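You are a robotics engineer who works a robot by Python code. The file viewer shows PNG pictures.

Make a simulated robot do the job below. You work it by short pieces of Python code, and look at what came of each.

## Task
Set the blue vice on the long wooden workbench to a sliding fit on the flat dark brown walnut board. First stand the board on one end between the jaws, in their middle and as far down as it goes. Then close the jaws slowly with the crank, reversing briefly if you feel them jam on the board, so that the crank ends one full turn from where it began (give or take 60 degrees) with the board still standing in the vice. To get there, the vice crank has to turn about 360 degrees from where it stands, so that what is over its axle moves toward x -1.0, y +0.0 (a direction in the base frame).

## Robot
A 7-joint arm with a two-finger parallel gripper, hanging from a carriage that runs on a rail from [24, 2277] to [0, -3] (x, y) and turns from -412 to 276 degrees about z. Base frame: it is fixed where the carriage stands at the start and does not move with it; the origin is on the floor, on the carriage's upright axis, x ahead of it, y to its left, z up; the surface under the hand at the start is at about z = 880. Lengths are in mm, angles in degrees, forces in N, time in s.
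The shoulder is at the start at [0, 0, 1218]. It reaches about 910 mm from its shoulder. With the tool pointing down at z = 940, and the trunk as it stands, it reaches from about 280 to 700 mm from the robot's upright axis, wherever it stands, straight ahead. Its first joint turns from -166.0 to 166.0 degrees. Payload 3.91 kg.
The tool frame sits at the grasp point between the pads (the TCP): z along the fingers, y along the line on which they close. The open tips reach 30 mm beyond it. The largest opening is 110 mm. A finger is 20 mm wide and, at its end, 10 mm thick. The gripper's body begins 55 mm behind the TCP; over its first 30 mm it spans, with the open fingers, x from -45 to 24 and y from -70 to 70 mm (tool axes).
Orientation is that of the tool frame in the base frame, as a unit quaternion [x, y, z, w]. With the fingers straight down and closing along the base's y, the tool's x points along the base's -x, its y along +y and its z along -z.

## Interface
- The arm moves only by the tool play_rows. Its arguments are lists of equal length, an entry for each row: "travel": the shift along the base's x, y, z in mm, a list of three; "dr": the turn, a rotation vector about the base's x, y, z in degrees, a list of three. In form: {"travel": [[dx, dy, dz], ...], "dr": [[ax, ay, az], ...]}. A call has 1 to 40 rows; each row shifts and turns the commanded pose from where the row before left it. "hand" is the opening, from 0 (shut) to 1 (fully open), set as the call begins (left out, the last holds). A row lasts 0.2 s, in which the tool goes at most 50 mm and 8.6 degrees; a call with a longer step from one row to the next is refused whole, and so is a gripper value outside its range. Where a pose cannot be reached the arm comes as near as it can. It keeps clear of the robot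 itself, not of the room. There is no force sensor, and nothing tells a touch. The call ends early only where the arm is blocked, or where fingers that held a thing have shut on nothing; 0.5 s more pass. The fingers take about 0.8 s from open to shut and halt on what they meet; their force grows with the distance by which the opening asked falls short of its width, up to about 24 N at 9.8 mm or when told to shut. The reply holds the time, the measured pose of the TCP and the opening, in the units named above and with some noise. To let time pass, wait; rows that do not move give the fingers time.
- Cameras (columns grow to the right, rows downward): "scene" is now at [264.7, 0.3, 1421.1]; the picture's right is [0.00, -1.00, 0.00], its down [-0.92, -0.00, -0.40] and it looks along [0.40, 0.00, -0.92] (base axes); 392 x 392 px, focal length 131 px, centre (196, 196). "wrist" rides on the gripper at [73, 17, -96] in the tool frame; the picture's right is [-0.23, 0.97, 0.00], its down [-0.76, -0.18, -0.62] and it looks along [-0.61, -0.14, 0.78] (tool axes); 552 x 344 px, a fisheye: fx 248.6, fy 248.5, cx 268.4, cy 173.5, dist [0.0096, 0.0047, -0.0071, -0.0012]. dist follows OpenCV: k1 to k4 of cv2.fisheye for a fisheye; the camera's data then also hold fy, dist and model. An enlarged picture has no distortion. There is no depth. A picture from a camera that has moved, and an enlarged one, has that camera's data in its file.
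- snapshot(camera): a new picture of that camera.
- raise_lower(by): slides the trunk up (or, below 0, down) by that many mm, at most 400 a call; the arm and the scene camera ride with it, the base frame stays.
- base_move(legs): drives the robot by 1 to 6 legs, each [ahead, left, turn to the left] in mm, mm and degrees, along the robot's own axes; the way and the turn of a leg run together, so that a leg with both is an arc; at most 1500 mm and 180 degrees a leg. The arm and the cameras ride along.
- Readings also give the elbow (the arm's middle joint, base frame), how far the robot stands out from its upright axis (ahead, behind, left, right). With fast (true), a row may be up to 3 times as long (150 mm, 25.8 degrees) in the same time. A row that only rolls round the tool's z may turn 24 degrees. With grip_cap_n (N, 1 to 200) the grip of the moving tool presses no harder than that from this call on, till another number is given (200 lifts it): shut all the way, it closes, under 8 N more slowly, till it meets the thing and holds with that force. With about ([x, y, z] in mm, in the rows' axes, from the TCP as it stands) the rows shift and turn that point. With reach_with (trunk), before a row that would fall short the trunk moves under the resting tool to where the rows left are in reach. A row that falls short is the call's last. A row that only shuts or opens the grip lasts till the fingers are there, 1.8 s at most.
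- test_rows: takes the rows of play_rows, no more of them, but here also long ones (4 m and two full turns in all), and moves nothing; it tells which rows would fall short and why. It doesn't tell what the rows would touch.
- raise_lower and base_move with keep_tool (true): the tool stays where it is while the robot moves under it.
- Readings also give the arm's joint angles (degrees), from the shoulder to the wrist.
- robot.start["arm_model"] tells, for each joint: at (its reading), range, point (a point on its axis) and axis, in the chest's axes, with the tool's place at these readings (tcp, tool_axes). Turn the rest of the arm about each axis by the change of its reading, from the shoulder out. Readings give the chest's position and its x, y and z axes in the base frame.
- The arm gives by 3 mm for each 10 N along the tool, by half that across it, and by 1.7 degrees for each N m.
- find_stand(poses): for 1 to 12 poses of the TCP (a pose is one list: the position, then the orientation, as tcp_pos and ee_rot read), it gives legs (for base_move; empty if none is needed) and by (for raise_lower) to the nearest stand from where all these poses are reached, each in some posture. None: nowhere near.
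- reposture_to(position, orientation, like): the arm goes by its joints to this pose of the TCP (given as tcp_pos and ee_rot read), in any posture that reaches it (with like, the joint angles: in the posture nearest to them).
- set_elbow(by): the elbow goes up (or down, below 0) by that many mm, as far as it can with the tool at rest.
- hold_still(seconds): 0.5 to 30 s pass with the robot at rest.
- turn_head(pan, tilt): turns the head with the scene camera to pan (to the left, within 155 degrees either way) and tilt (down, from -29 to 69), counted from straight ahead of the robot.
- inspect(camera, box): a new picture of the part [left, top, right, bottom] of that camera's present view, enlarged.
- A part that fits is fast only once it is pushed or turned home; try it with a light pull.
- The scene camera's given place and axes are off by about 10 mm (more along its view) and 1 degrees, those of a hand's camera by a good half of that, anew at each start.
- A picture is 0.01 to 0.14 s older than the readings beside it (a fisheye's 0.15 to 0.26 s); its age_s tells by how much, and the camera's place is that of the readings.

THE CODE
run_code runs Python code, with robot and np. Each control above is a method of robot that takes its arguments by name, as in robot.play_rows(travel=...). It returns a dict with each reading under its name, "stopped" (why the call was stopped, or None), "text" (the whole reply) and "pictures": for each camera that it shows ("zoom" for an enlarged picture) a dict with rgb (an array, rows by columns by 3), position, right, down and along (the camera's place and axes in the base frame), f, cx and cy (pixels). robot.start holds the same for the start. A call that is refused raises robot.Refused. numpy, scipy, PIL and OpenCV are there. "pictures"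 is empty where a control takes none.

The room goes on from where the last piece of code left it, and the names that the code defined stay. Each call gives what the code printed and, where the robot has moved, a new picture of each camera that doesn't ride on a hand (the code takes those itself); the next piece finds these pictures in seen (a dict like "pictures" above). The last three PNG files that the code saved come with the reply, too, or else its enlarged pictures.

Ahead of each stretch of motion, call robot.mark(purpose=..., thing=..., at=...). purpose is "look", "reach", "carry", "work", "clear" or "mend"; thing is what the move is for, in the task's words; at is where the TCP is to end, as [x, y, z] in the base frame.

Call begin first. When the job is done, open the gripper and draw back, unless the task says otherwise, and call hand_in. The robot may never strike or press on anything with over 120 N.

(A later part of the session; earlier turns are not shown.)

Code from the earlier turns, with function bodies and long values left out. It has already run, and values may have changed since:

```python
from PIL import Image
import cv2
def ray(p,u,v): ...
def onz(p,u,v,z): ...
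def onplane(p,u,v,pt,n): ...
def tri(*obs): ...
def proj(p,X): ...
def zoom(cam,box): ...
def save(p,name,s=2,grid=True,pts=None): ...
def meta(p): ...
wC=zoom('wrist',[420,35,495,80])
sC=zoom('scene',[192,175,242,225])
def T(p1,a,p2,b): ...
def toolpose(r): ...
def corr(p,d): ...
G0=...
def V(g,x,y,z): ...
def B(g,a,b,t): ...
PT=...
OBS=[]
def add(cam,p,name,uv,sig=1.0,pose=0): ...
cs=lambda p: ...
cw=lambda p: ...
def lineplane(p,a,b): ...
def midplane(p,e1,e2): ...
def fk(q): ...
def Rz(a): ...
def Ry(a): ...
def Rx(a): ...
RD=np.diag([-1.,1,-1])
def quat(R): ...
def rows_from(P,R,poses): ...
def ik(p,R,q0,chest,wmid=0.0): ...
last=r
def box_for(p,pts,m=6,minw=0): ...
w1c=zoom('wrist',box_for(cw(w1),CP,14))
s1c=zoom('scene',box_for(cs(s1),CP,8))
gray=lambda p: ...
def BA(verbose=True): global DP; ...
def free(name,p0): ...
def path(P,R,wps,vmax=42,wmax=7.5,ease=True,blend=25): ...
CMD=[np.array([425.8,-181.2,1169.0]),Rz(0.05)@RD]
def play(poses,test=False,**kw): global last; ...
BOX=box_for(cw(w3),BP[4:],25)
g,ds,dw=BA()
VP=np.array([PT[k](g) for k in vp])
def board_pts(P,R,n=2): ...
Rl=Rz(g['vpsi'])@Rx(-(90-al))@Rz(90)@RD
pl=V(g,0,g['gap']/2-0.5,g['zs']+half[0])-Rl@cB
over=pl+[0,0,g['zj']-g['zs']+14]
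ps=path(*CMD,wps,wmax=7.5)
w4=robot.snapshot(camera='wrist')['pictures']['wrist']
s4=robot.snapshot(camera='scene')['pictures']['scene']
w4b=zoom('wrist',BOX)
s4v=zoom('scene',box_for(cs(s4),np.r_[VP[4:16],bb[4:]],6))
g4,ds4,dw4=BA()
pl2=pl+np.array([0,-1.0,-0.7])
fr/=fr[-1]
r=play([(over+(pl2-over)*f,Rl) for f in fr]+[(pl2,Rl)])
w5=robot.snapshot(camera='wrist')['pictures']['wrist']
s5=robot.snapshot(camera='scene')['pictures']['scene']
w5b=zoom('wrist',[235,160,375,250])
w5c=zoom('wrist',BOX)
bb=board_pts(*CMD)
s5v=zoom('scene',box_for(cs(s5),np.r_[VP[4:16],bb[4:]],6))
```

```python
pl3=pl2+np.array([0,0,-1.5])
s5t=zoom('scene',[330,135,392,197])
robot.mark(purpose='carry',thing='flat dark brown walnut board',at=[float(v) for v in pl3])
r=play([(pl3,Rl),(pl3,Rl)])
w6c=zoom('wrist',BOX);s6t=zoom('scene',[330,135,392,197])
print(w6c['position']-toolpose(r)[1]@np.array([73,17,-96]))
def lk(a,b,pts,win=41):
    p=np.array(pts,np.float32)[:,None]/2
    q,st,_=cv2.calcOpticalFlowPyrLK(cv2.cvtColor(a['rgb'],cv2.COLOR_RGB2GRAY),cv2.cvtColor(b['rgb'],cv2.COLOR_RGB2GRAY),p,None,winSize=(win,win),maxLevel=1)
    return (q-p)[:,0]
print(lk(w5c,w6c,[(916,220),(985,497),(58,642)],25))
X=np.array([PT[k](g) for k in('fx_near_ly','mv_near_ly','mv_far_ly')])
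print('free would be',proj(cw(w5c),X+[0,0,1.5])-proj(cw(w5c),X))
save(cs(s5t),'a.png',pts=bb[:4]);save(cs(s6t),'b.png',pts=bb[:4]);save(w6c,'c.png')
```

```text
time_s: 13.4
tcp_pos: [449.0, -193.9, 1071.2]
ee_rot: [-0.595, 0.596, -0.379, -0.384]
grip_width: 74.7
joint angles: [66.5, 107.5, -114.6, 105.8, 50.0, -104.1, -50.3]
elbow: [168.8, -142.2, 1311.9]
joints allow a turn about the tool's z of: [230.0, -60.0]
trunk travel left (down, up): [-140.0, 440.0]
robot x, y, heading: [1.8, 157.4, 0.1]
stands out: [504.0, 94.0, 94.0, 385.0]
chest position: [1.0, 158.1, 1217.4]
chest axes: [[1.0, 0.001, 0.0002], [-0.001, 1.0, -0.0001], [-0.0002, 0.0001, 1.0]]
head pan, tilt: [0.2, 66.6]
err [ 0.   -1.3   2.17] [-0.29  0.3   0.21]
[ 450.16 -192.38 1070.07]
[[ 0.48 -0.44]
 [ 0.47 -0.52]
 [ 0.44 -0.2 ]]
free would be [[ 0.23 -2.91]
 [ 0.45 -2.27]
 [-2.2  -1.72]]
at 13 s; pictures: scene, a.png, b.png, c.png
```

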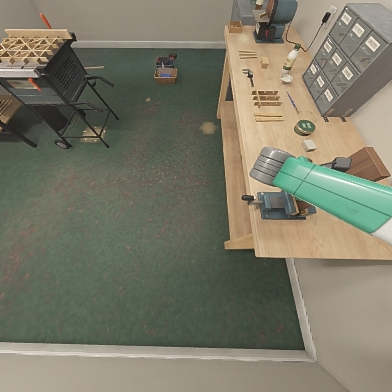

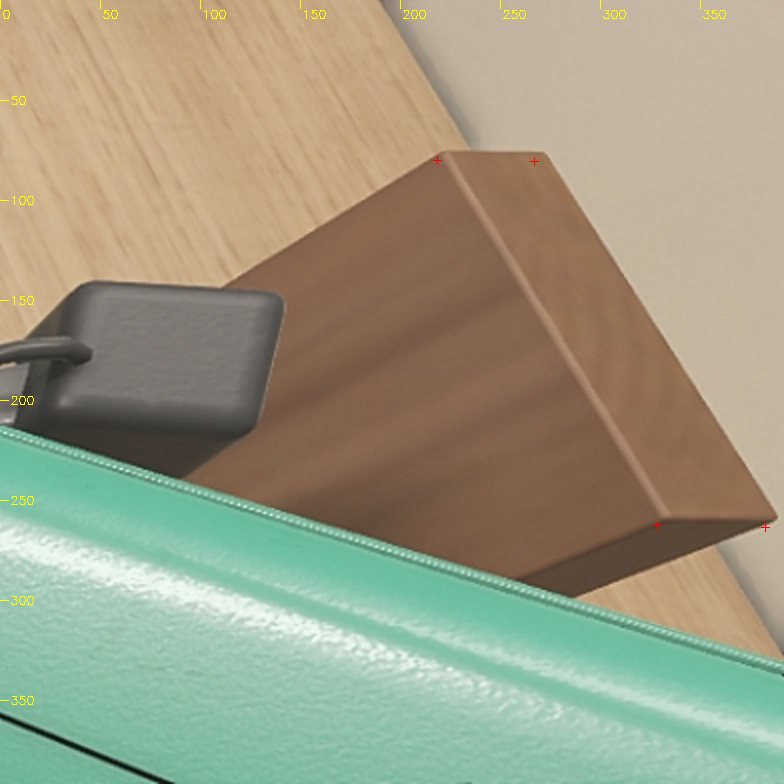

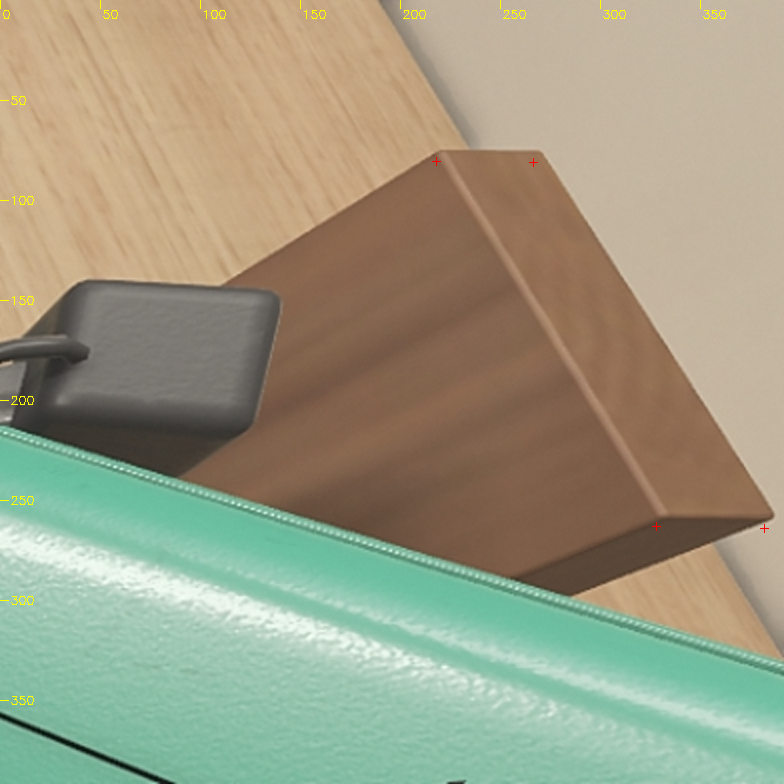

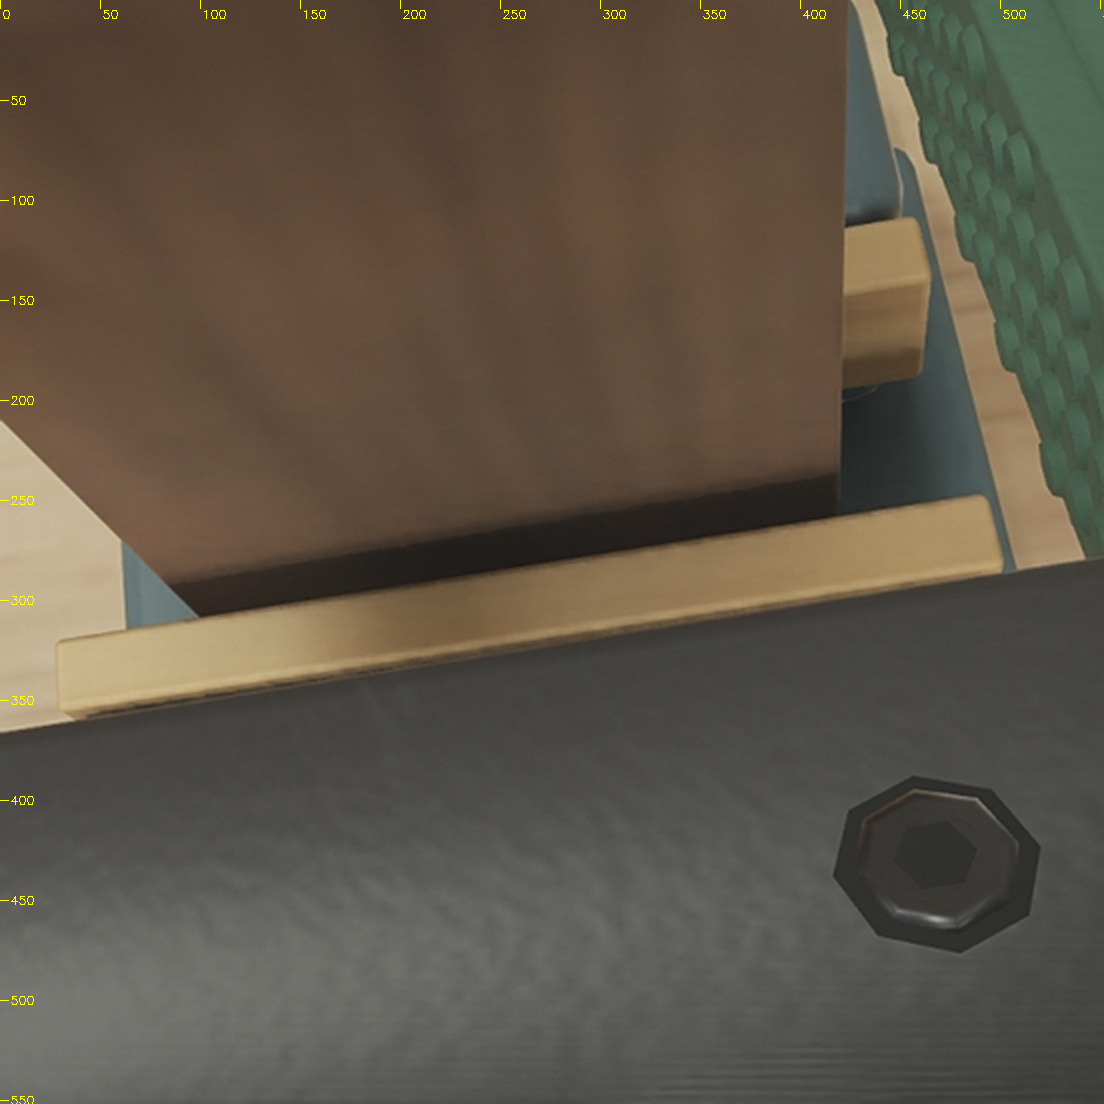

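```python
robot.mark(purpose='clear',thing='flat dark brown walnut board',at=[float(v) for v in pl3])
r=play([(pl3,Rl)],hand=0.88)
s7t=zoom('scene',[330,135,392,197]);w7=robot.snapshot(camera='wrist')['pictures']['wrist']
save(cs(s7t),'a.png',pts=bb[:4]);save(w7,'b.png')
# crank geometry from the silhouettes in the four earlier views
C=lambda p,k:corr(p,(ds if k[0]=='s' else dw)+DP.get(k,0))
g,ds,dw=BA(False)
ax_pl=[midplane(C(wC,('w',0)),((119,620),(285,581)),((104,688),(280,648))),
       midplane(C(w1c,('w',1)),((150,580),(398,519)),((156,670),(405,616))),
       midplane(C(sC,('s',0)),((312,395),(480,398)),((312,448),(480,452))),
       midplane(C(s1c,('s',1)),((420,422),(595,423)),((390,494),(595,498)))]
kn_pl=[midplane(C(wC,('w',0)),((570,571),(775,510)),((560,680),(750,648))),
       midplane(C(w1c,('w',1)),((615,546),(832,477)),((620,681),(832,647))),
       midplane(C(sC,('s',0)),((153,301),(278,311)),((153,391),(278,386))),
       midplane(C(s1c,('s',1)),((237,293),(400,304)),((237,417),(400,409)))]
def fitline(pls,y):
    A=np.array([[n[0],n[2]] for o,n in pls]);b=np.array([n@o-n[1]*y for o,n in pls]);x=np.linalg.lstsq(A,b,rcond=None)[0];return x,A@x-b
for y in(-90,-75,-60): print('axle',y,*fitline(ax_pl,y))
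for y in(-45,-30,-15): print('knob',y,*fitline(kn_pl,y))
print(g['vpsi'],PT['kf'](g),PT['ct'](g),V(g,0,214,0))
```

```text
time_s: 14.0
tcp_pos: [448.5, -193.1, 1068.8]
ee_rot: [-0.595, 0.596, -0.379, -0.384]
grip_width: 96.6
joint angles: [66.4, 107.3, -114.8, 105.7, 49.9, -104.1, -50.2]
elbow: [169.0, -142.0, 1304.7]
joints allow a turn about the tool's z of: [230.0, -60.0]
trunk travel left (down, up): [-140.0, 440.0]
robot x, y, heading: [1.8, 157.4, 0.1]
stands out: [511.0, 94.0, 94.0, 384.0]
chest position: [0.8, 158.1, 1217.2]
chest axes: [[1.0, 0.001, 0.0], [-0.001, 1.0, 0.0], [0.0, 0.0, 1.0]]
head pan, tilt: [0.2, 66.6]
err [-0.5  -0.5  -0.23] [-0.29  0.3   0.21]
axle -90 [449.51 915.24] [ 0.27 -0.29 -0.07  0.05]
axle -75 [450.29 913.41] [ 0.26 -0.28  0.   -0.02]
axle -60 [451.08 911.57] [ 0.25 -0.27  0.07 -0.09]
knob -45 [450.78 962.82] [-0.01  0.02 -0.23  0.24]
knob -30 [451.09 962.28] [-0.05  0.06 -0.14  0.15]
knob -15 [451.39 961.75] [-0.1   0.11 -0.06  0.06]
-0.49391340228644676 [449.86 -14.44 965.68] [450.15 -48.13 970.55] [450.52 -14.48 880.11]
at 14 s; pictures: scene, a.png, b.png
```

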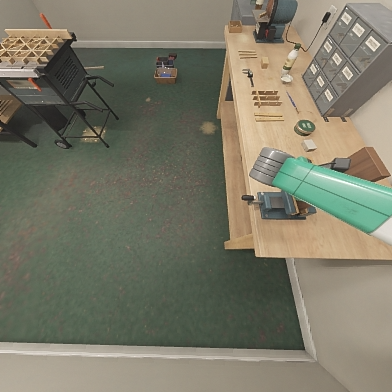

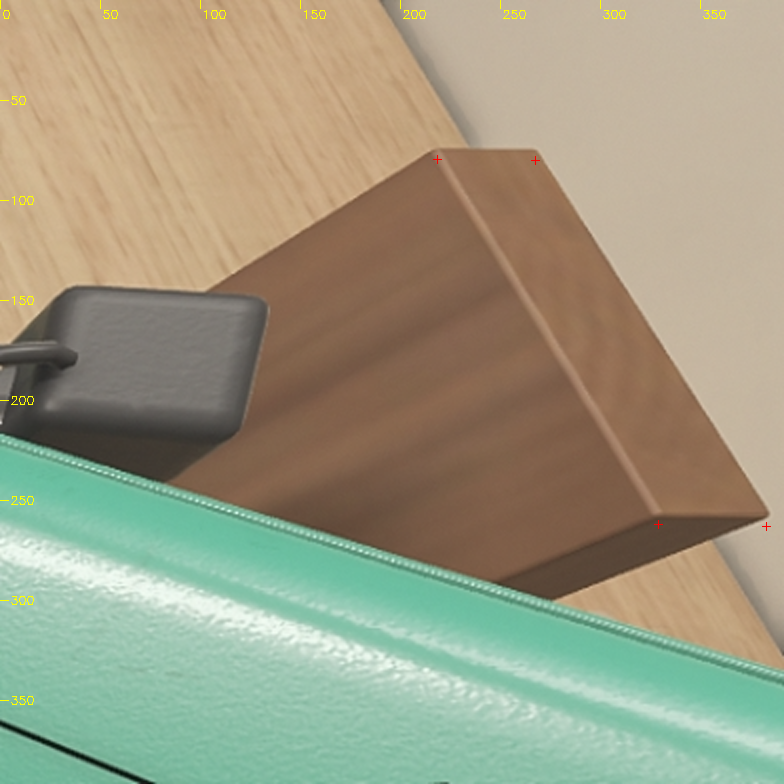

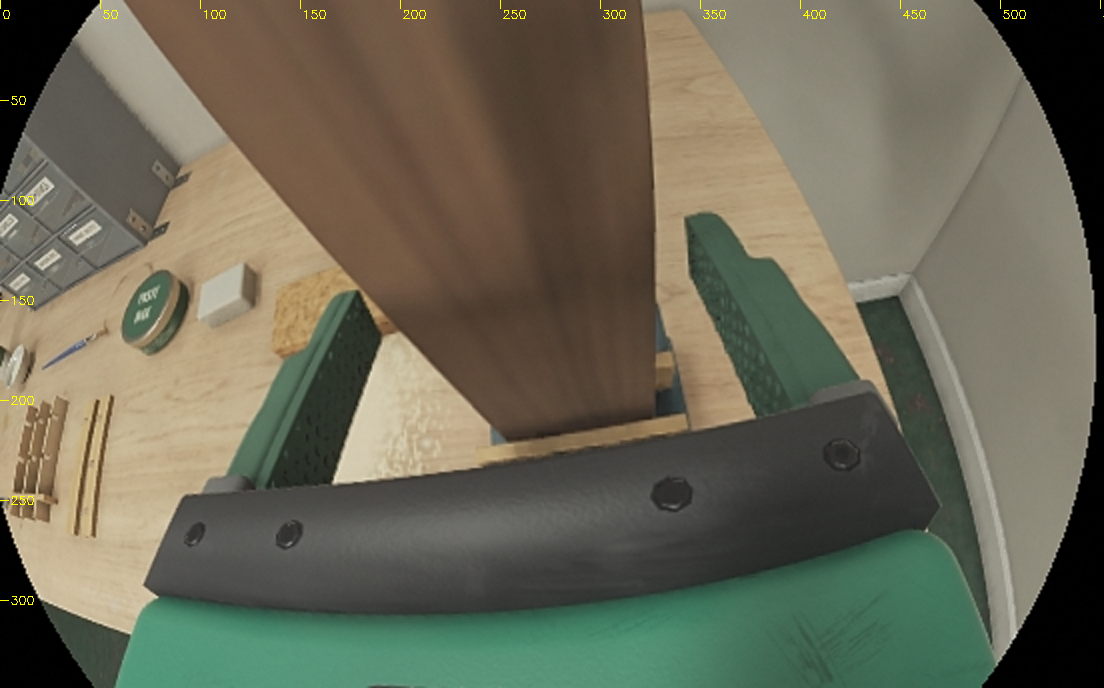

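```python
views=[C(wC,('w',0)),C(w1c,('w',1)),C(sC,('s',0)),C(s1c,('s',1))]
def circ(x,y,z,r_,n=40):
    t=np.linspace(0,2*np.pi,n,endpoint=False);return np.stack([x+r_*np.cos(t),y+0*t,z+r_*np.sin(t)],1)
def tiles(views,X,pts,name,mm=45,N=550):
    ims=[]
    for p in views:
        c=proj(p,X)[0];d=(np.array(X)-p['position'])@p['along'];s=N/(mm*p['f']/d*1.2)
        M=np.array([[s,0,N/2-s*(c[0]-.25)],[0,s,N/2-s*(c[1]-.25)]])
        im=cv2.warpAffine(p['rgb'],M,(N,N),flags=cv2.INTER_CUBIC);im=np.clip(im*1.3,0,255).astype(np.uint8)
        for u,v in (proj(p,pts)-c)*s+N/2: cv2.circle(im,(int(u),int(v)),1,(255,0,0),-1)
        ims.append(im)
    while len(ims)%2: ims.append(ims[0]*0)
    Image.fromarray(np.vstack([np.hstack(ims[i:i+2]) for i in range(0,len(ims),2)])).save(name)
hb=tri((views[0],297/2,612/2),(views[1],421/2,559/2),(views[2],305/2,422/2),(views[3],360/2,459/2));print(hb)
hf=tri((views[2],263/2,421/2),(views[3],306/2,458/2));print(hf)
h=hb[0]
tiles(views,h+[0,5,0],np.r_[circ(*h,12),circ(h[0],h[1]+11,h[2],12),circ(*h,6.7,20)],'a.png')
k=np.array([450.3,-15,964.])
tiles(views,k+[0,-12,0],np.r_[circ(*k,11.4),circ(k[0],-3,k[2],8.5),circ(k[0],-45,k[2],9.3)],'b.png',mm=60)
```

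```text
(array([449.82, -55.15, 914.96]), array([0.34, 0.09, 0.43, 0.44]))
(array([449.94, -44.88, 914.45]), array([0.19, 0.19]))
at 14 s; pictures: a.png, b.png
```

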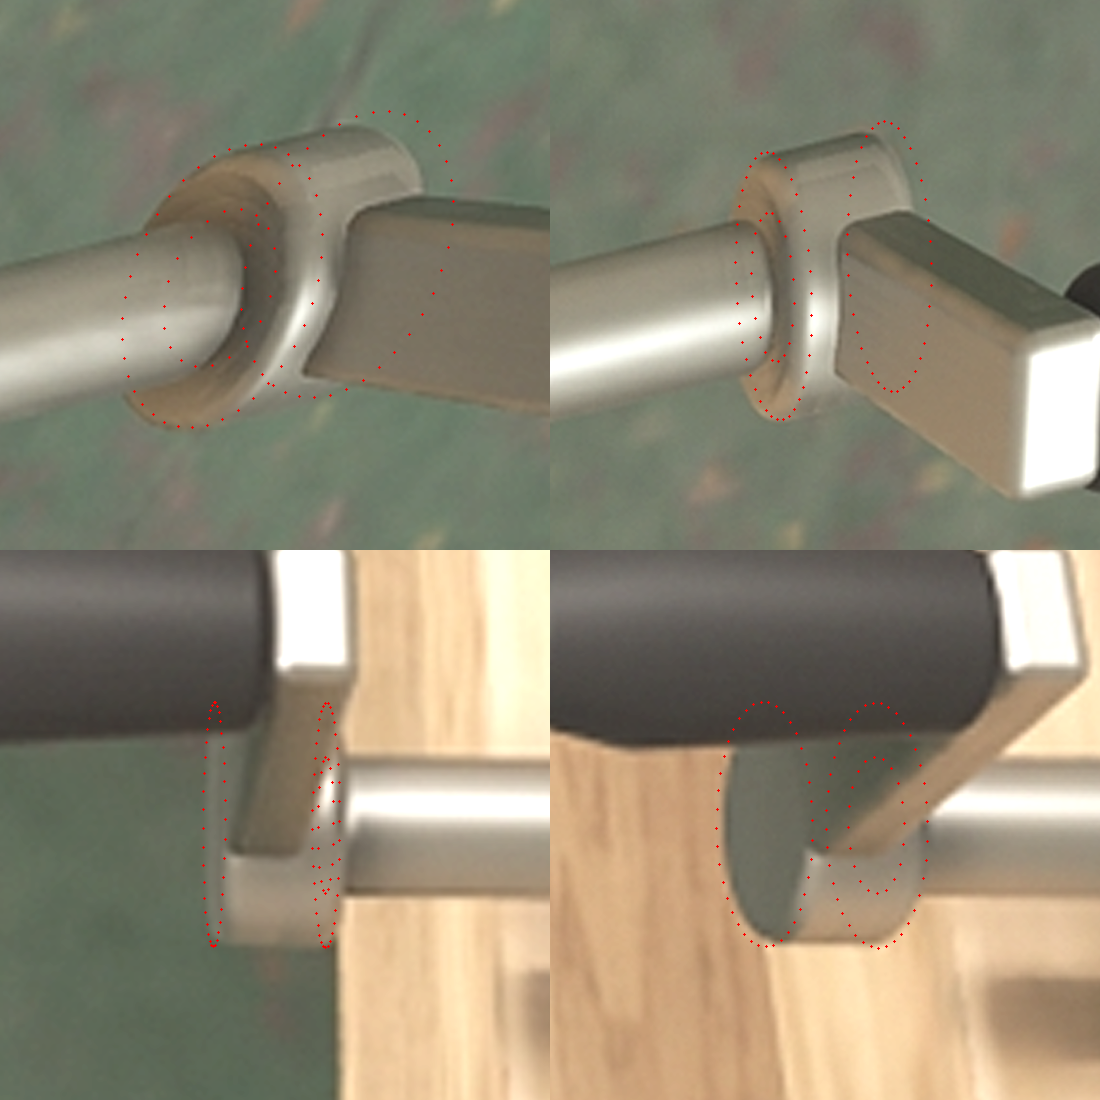

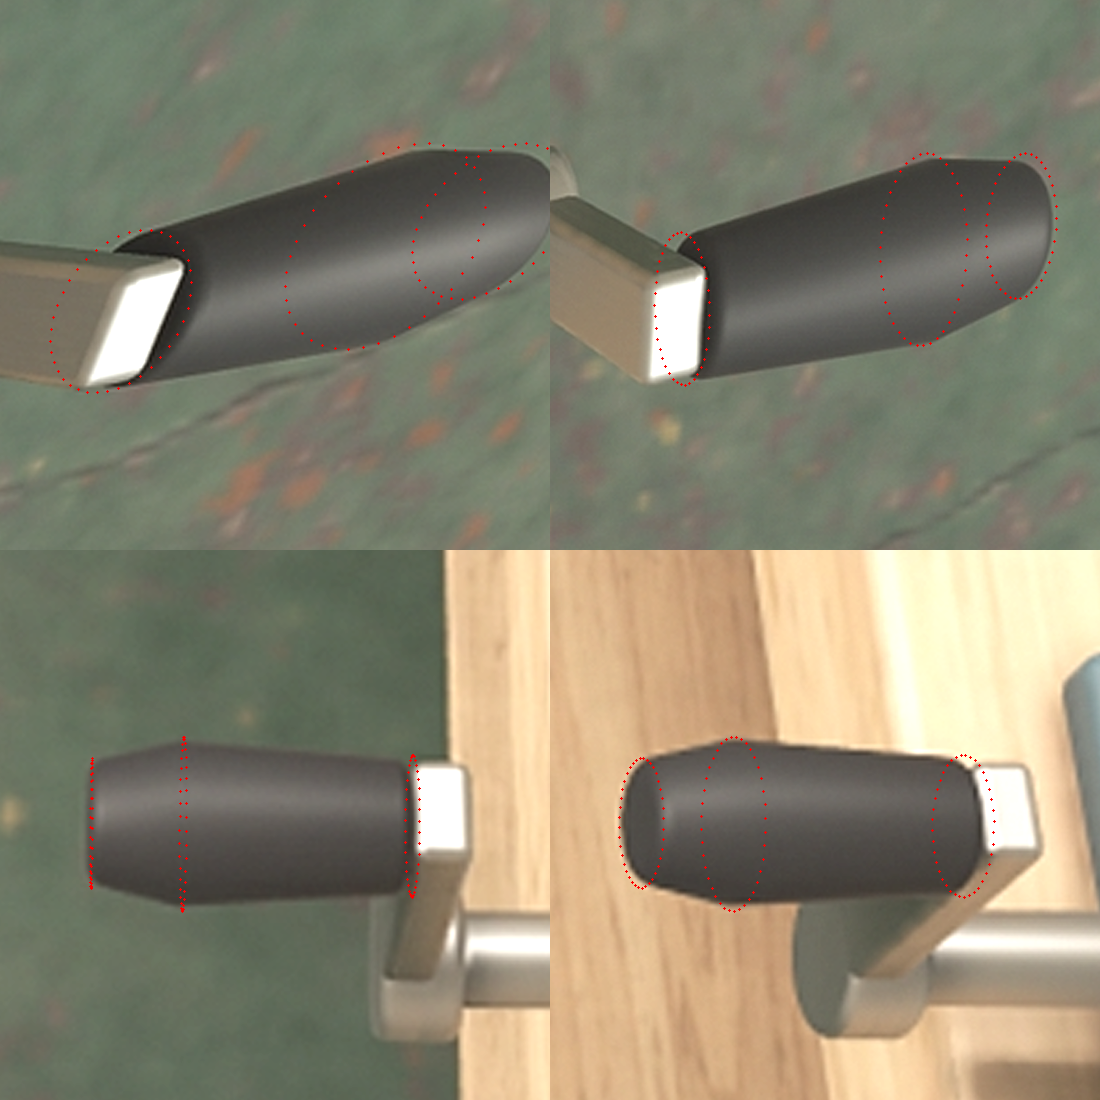

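```python
Rb=lambda b:Rz(g['vpsi'])@Rx(-(90-b))@Rz(90)@RD
Rc=Rb(60)
AX=np.array([450.5,-17.,913.]);RAD=50.
def knob(th): return AX+Rz(g['vpsi'])@np.array([-np.sin(np.radians(th)),0,np.cos(np.radians(th))])*RAD
tcpk=lambda th:knob(th)-Rc[:,2]*9
prek=tcpk(0)-Rc[:,2]*52
ps=path(*CMD,[(pl3+[0,60,4],Rl,30),(np.array([450,-40,1055.]),Rb(46)),(prek,Rc)])
print(prek,len(ps))
t=play(ps+[(tcpk(a),Rc) for a in range(0,361,20)],test=True);print(t)
if t.startswith('every'):
    robot.mark(purpose='reach',thing='vice crank',at=[float(v) for v in tcpk(0)])
    r=play(ps+[ps[-1]])
    w8=robot.snapshot(camera='wrist')['pictures']['wrist']
    w8c=zoom('wrist',box_for(cw(w8),np.array([[450,-60,913],[450,-50,970],[450,0,963]]),22))
    s8t=zoom('scene',[330,135,392,197])
    save(w8,'a.png');save(cw(w8c),'b.png',pts=np.r_[circ(450,-45,913,11.6,12),circ(450.3,-15,963,11,12),[PT['ct'](g)]]);save(cs(s8t),'c.png',pts=bb[:4])
```

```text
[ 450.76   13.5  1015.83] 8
every row is in reach
time_s: 16.4
tcp_pos: [449.9, 14.5, 1015.0]
ee_rot: [-0.68, 0.685, -0.185, -0.184]
grip_width: 96.6
joint angles: [58.7, 101.8, -102.3, 112.6, 78.1, -98.4, -36.7]
elbow: [215.6, -122.8, 1283.0]
joints allow a turn about the tool's z of: [210.0, -130.0]
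trunk travel left (down, up): [-140.0, 440.0]
robot x, y, heading: [1.8, 157.4, 0.1]
stands out: [512.0, 97.0, 97.0, 361.0]
chest position: [0.8, 158.1, 1216.8]
chest axes: [[1.0, 0.001, 0.0], [-0.001, 1.0, 0.0], [0.0, 0.0, 1.0]]
head pan, tilt: [0.2, 66.6]
err [-0.86  1.   -0.83] [-0.26 -0.18  0.12]
at 16 s; pictures: scene, a.png, b.png, c.png
```

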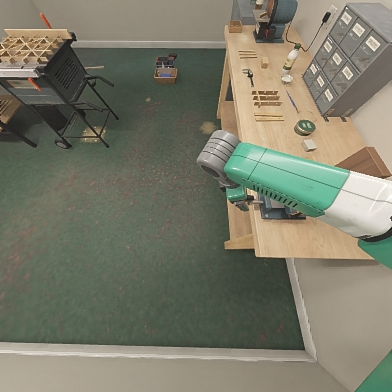

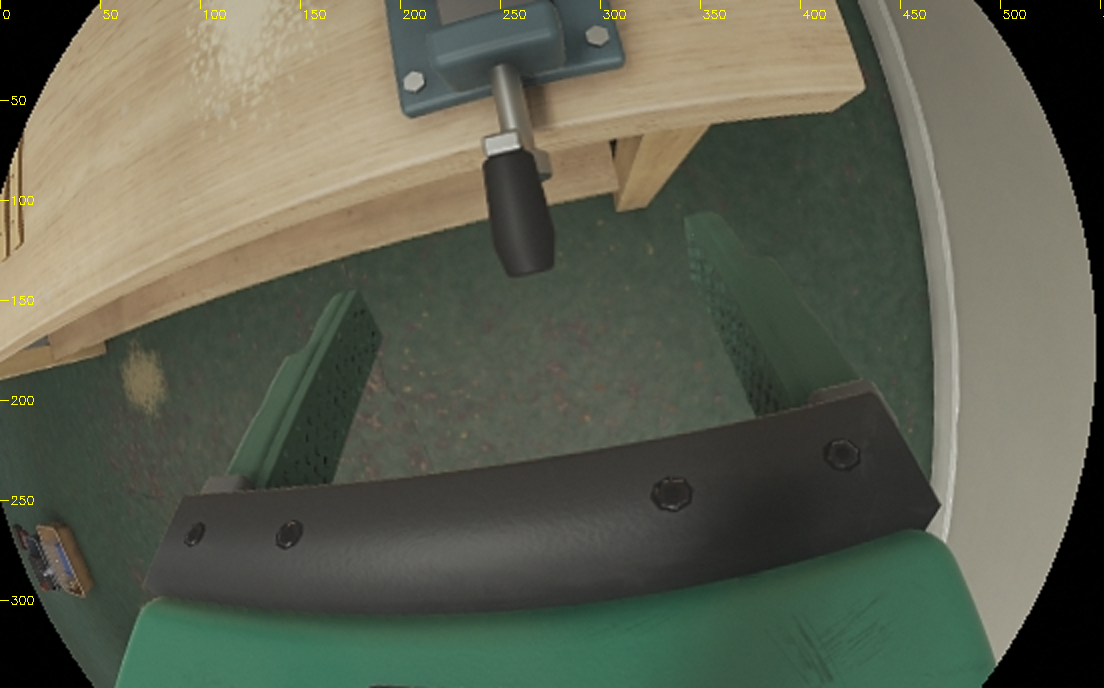

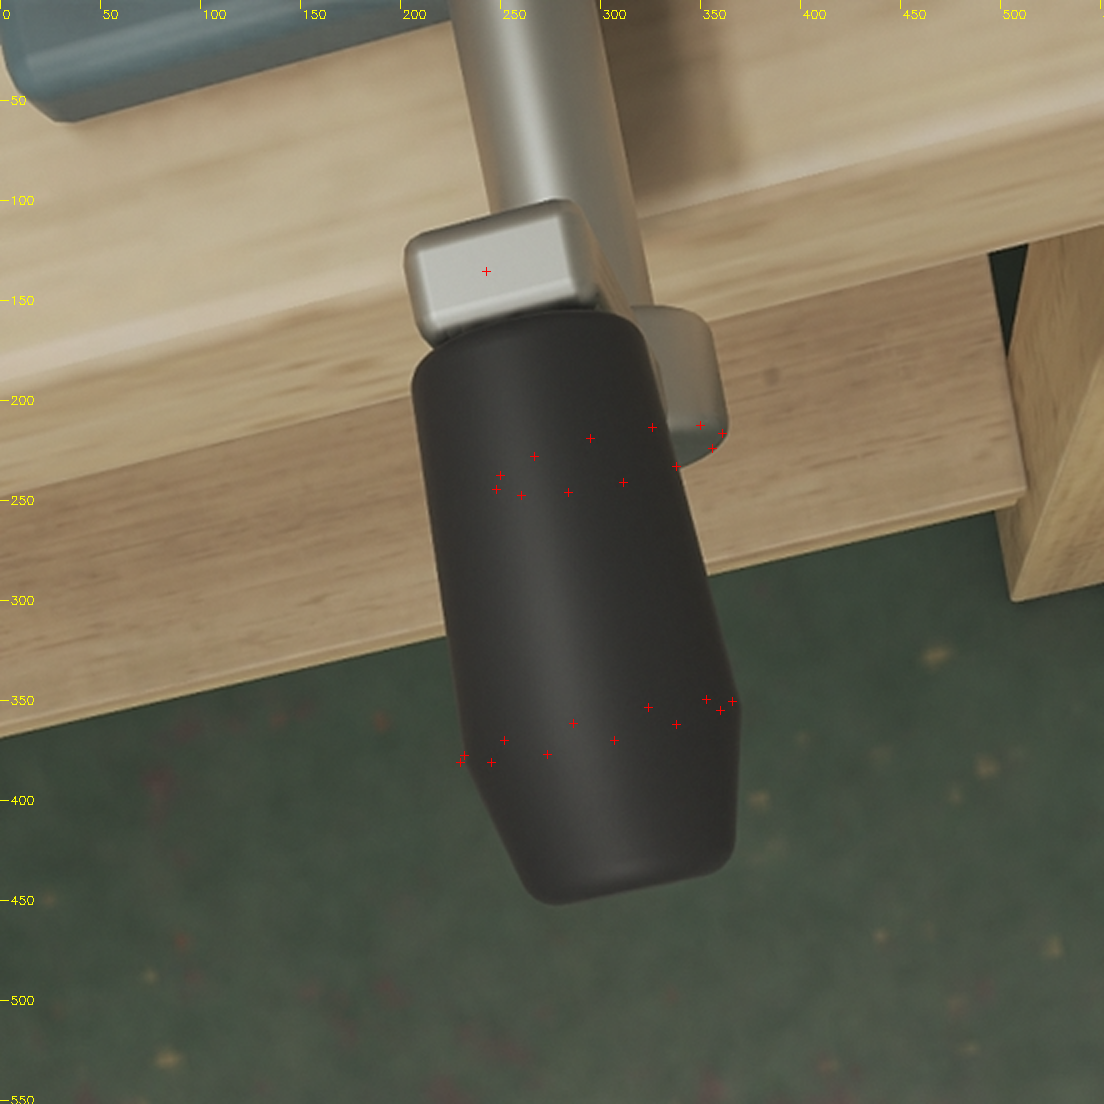

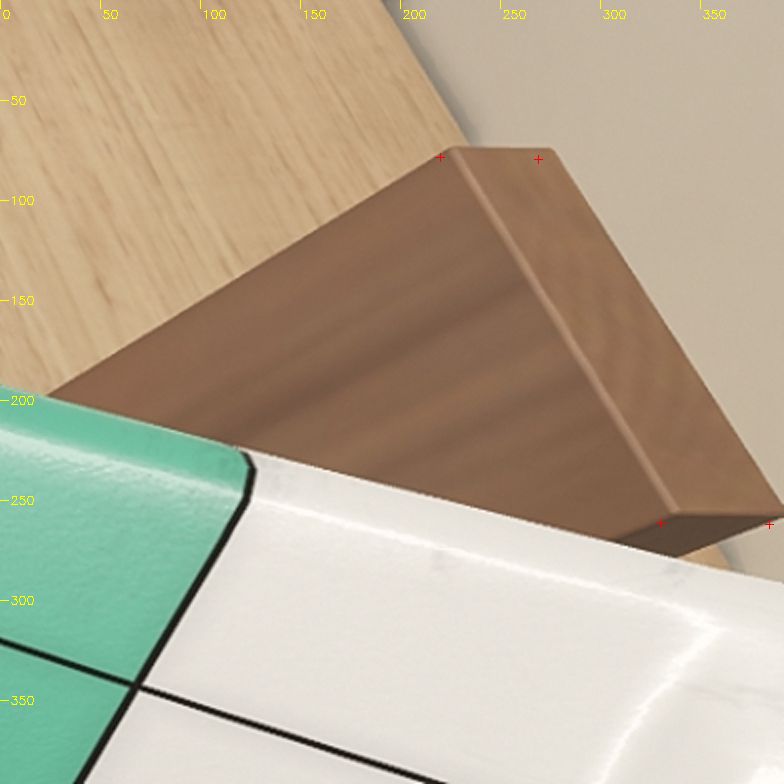

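```python
AX=np.array([450.0,-17.,913.])
robot.mark(purpose='reach',thing='vice crank',at=[float(v) for v in tcpk(0)])
r=play(path(*CMD,[(tcpk(0),Rc,26)]),hand=0.4)
if r['stopped'] is None: r=play([(tcpk(0),Rc)],hand=0.0)
w9=robot.snapshot(camera='wrist')['pictures']['wrist']
KB=[190,50,350,210];k0=zoom('wrist',KB);s9t=zoom('scene',[330,135,392,197])
save(w9,'a.png');save(cw(k0),'b.png',pts=np.r_[circ(449.5,-45,913,11.6,12),circ(449.5,-15,963,11,12)]);save(cs(s9t),'c.png',pts=bb[:4])
```

```text
time_s: 17.8
tcp_pos: [449.2, -13.0, 971.5]
ee_rot: [-0.68, 0.685, -0.185, -0.184]
grip_width: 44.0
joint angles: [60.8, 98.1, -106.8, 111.1, 72.3, -94.8, -38.4]
elbow: [206.8, -134.3, 1258.3]
joints allow a turn about the tool's z of: [220.0, -130.0]
trunk travel left (down, up): [-140.0, 440.0]
robot x, y, heading: [1.8, 157.4, 0.1]
stands out: [504.0, 96.0, 96.0, 371.0]
chest position: [0.8, 158.2, 1216.8]
chest axes: [[1.0, 0.001, 0.0], [-0.001, 1.0, 0.0], [0.0, 0.0, 1.0]]
head pan, tilt: [0.2, 66.6]
err [-0.84 -0.5   0.71] [-0.26 -0.18  0.12]
time_s: 18.6
tcp_pos: [449.3, -13.0, 971.7]
ee_rot: [-0.68, 0.685, -0.185, -0.183]
grip_width: 21.5
joint angles: [60.8, 98.1, -106.8, 111.1, 72.3, -94.8, -38.4]
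elbow: [206.8, -134.3, 1258.3]
joints allow a turn about the tool's z of: [220.0, -130.0]
trunk travel left (down, up): [-140.0, 440.0]
robot x, y, heading: [1.8, 157.4, 0.1]
stands out: [504.0, 96.0, 96.0, 371.0]
chest position: [0.9, 158.2, 1216.8]
chest axes: [[1.0, 0.001, 0.0001], [-0.001, 1.0, 0.0], [-0.0001, 0.0, 1.0]]
head pan, tilt: [0.2, 66.6]
err [-0.74 -0.5   0.91] [-0.18 -0.26  0.14]
at 19 s; pictures: scene, a.png, b.png, c.png
```

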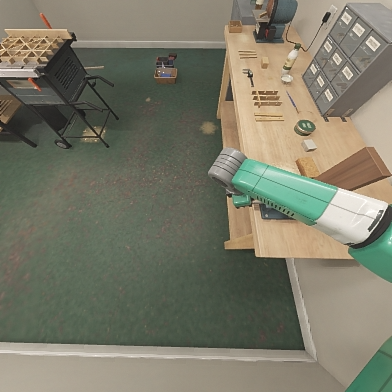

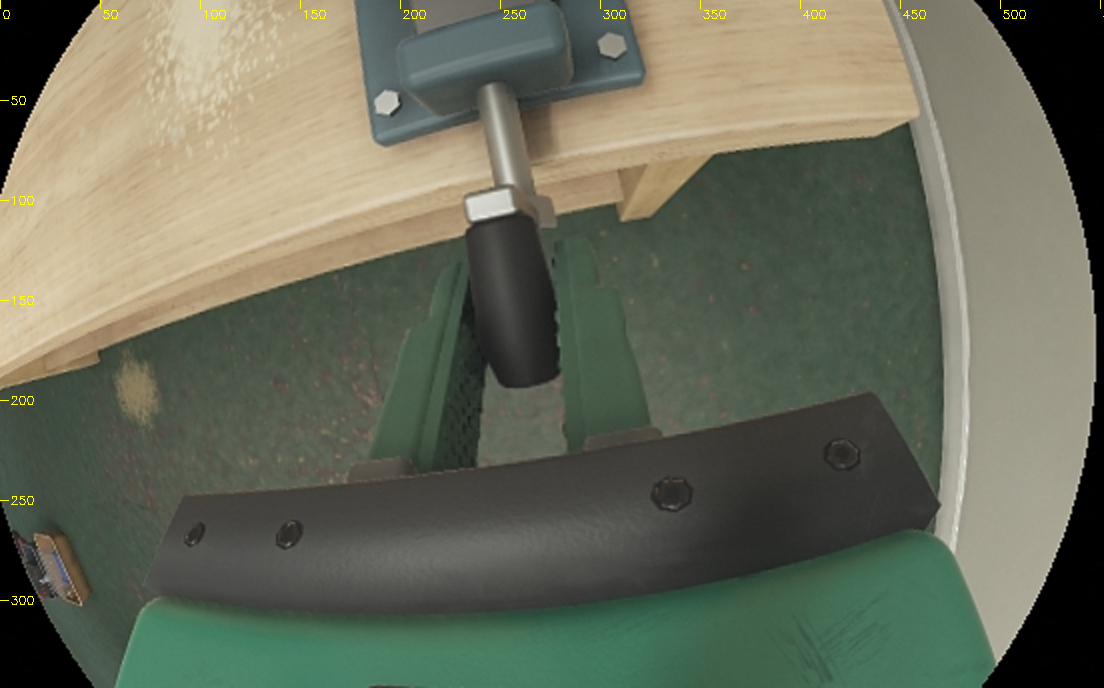

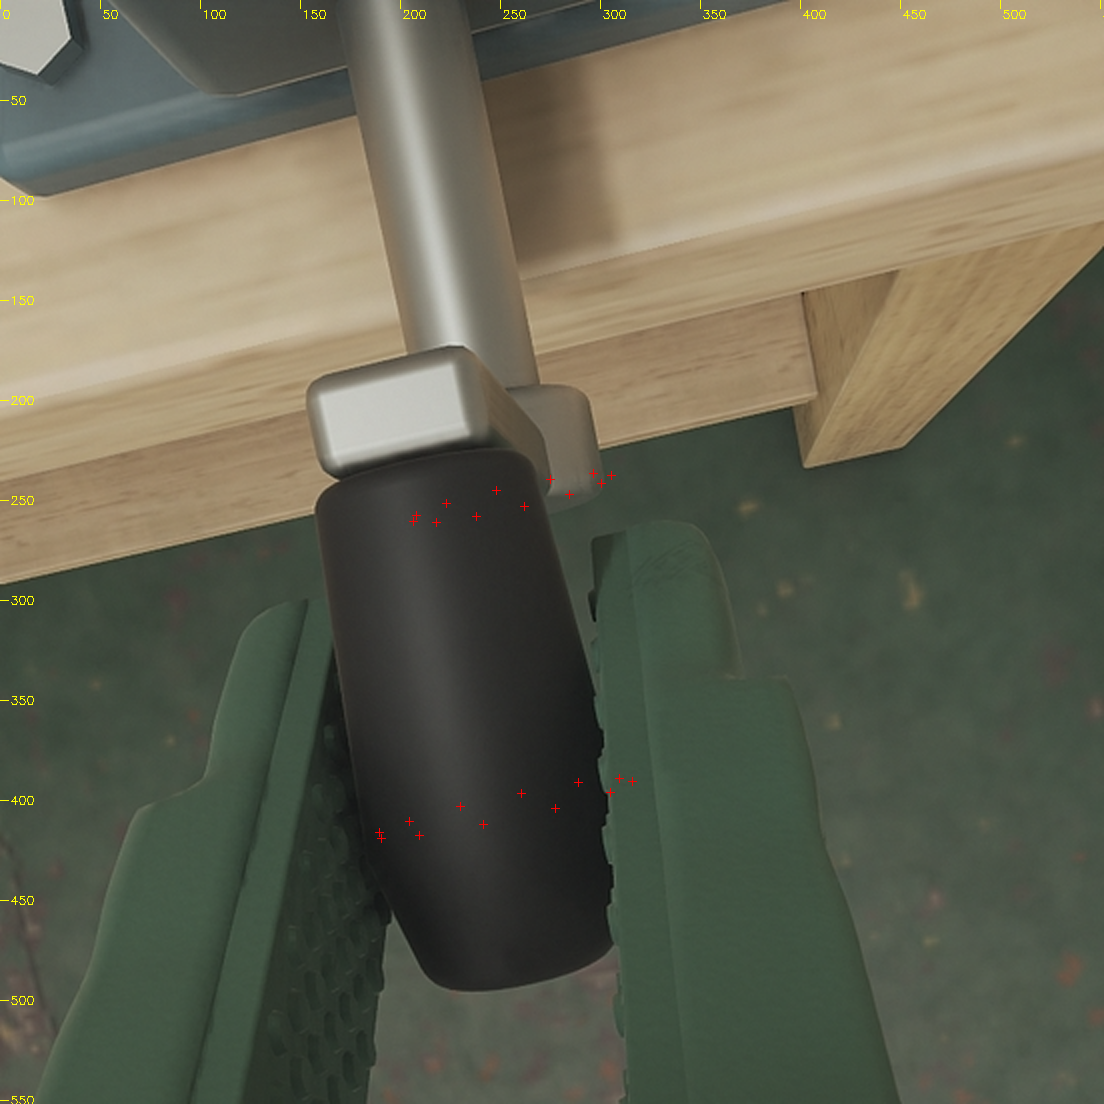

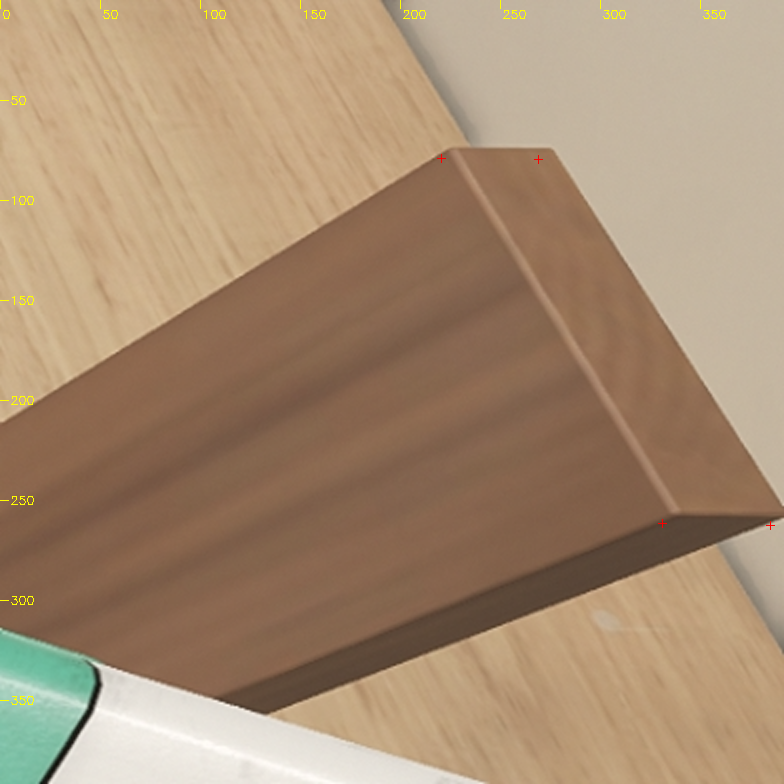

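```python
robot.mark(purpose='work',thing='vice crank',at=[float(v) for v in tcpk(360)])
def crank(a,b,step=7.5):
    global kz,st
    n=int(np.ceil(abs(b-a)/step))
    r=play([(tcpk(t),Rc) for t in np.linspace(a,b,n+1)[1:]])
    P,R=toolpose(r);d=P+Rc[:,2]*9-AX;print('angle',np.degrees(np.arctan2(-d[0],d[2]))%360,'radius',np.hypot(d[0],d[2]))
    w=robot.snapshot(camera='wrist')['pictures']['wrist'];kz=zoom('wrist',KB);st=zoom('scene',[330,135,392,197])
    save(w,'a.png');save(kz,'b.png');save(cs(st),'c.png',pts=bb[:4])
crank(0,90)
```

```text
time_s: 21.4
tcp_pos: [401.3, -13.8, 925.9]
ee_rot: [-0.679, 0.686, -0.186, -0.181]
grip_width: 21.8
joint angles: [64.7, 95.3, -112.5, 119.0, 66.5, -92.9, -31.9]
elbow: [184.7, -146.5, 1236.8]
joints allow a turn about the tool's z of: [220.0, -140.0]
trunk travel left (down, up): [-140.0, 440.0]
robot x, y, heading: [1.8, 157.4, 0.1]
stands out: [455.0, 94.0, 94.0, 386.0]
chest position: [2.4, 158.8, 1216.8]
chest axes: [[1.0, 0.001, 0.0005], [-0.001, 1.0, 0.0], [-0.0005, 0.0, 1.0]]
head pan, tilt: [0.2, 66.6]
err [ 1.26 -1.73  5.11] [-0.1  -0.54  0.05]
angle 84.01962984542273 radius 49.00549649938646
at 21 s; pictures: scene, a.png, b.png, c.png
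```

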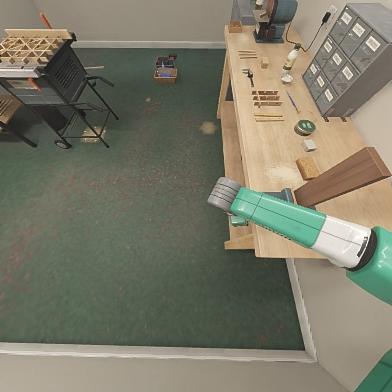

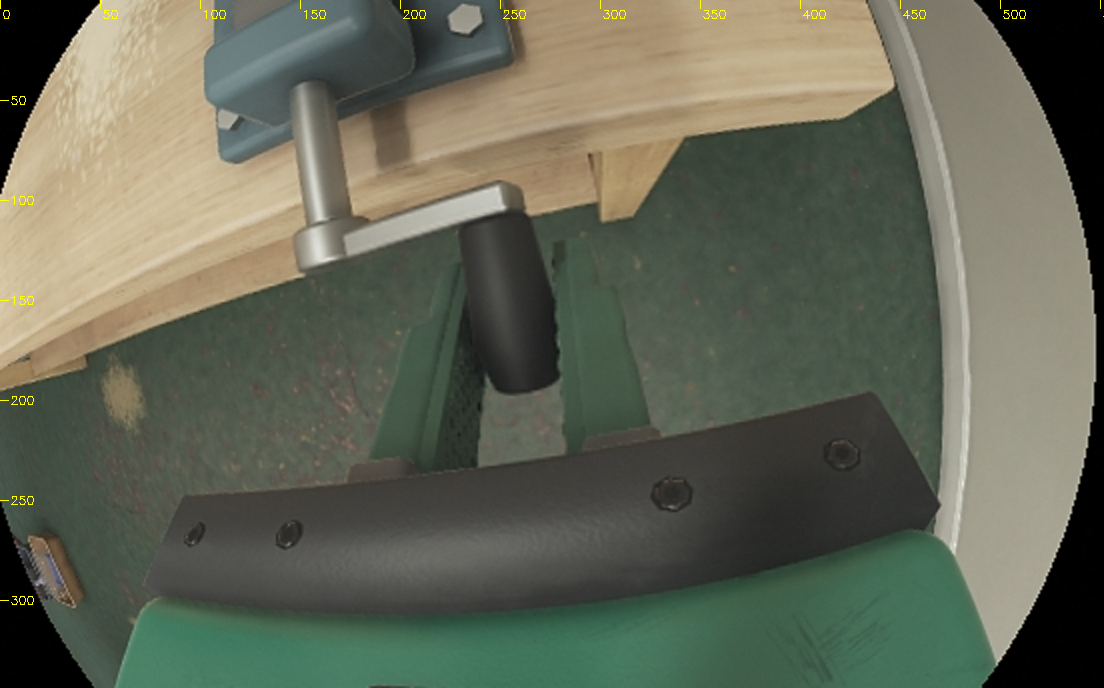

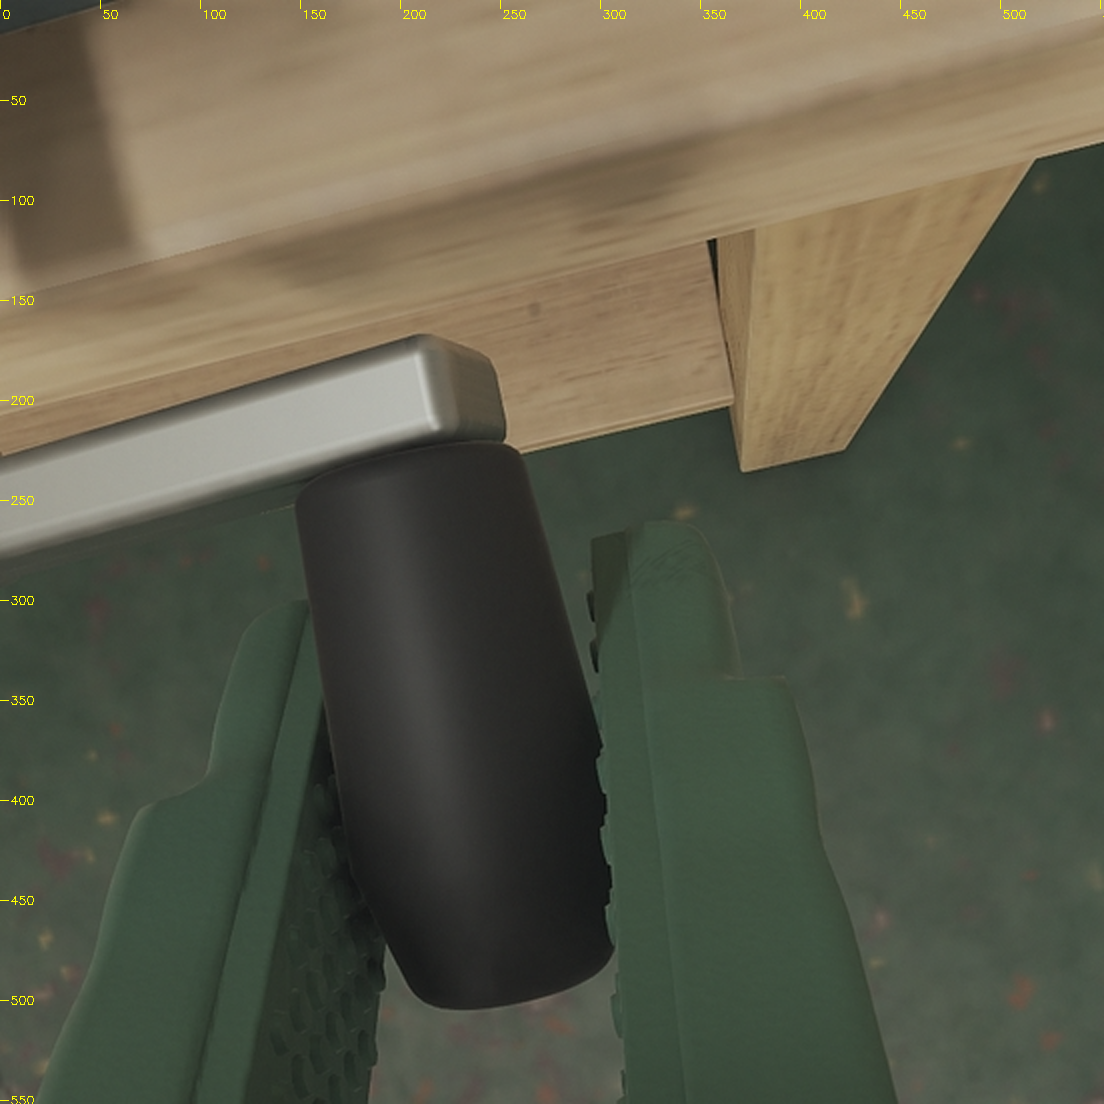

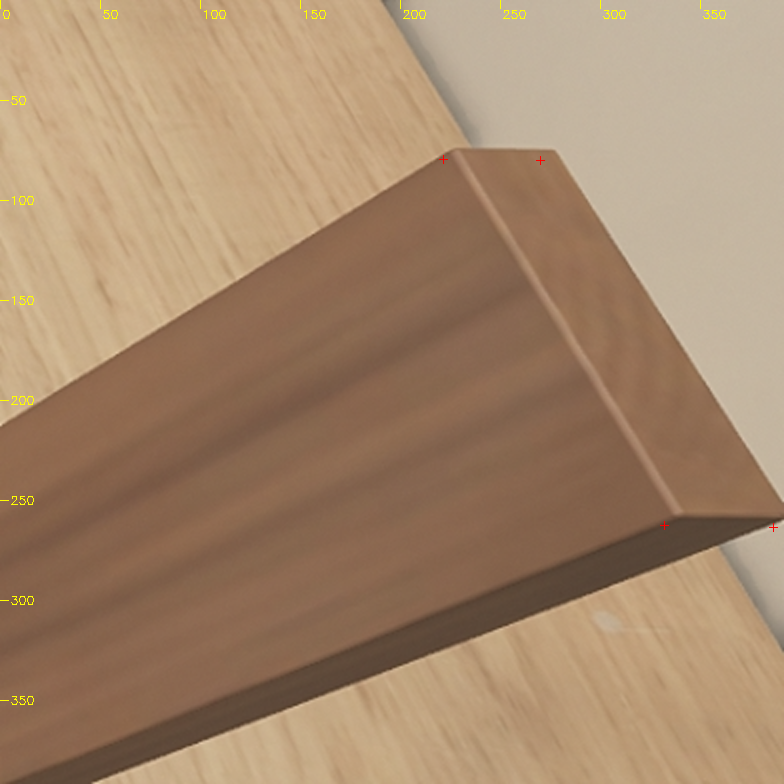

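```python
def crank_pts(th,ax=(449.8,913),R_=50,dy=0):
    s,c=np.sin(np.radians(th)),np.cos(np.radians(th));kx,kz_=ax[0]-R_*s,ax[1]+R_*c
    return np.r_[circ(ax[0],-45.3+dy,ax[1],11.6,16),circ(ax[0],-55.3+dy,ax[1],11.6,16),circ(kx,-15+dy,kz_,10.9,16),circ(kx,-3.5+dy,kz_,8,16),circ(kx,-44+dy,kz_,8.8,16),circ(ax[0]-.4,-100.5,ax[1],6.7,12)]
kw=zoom('wrist',[125,5,325,205])
save(cw(kw),'a.png',pts=np.r_[crank_pts(76),[PT['bolt_nl'](g)]])
print(kw['position']-toolpose(last)[1]@np.array([73,17,-96]))
print(np.degrees(np.arctan2(*(-proj(cw(kw),[[400,-48,926]])[0]+proj(cw(kw),[[450,-48,913]])[0])[::-1])))
im=np.hstack([cv2.resize(np.clip(p['rgb'][200:520,130:330].astype(float)*3.2-60,0,255).astype(np.uint8),None,fx=2.7,fy=2.7,interpolation=cv2.INTER_CUBIC) for p in(k0,kz)]);Image.fromarray(im).save('b.png')
```

```text
[401.54 -12.52 923.9 ]
162.97600034250516
at 21 s; pictures: a.png, b.png
```

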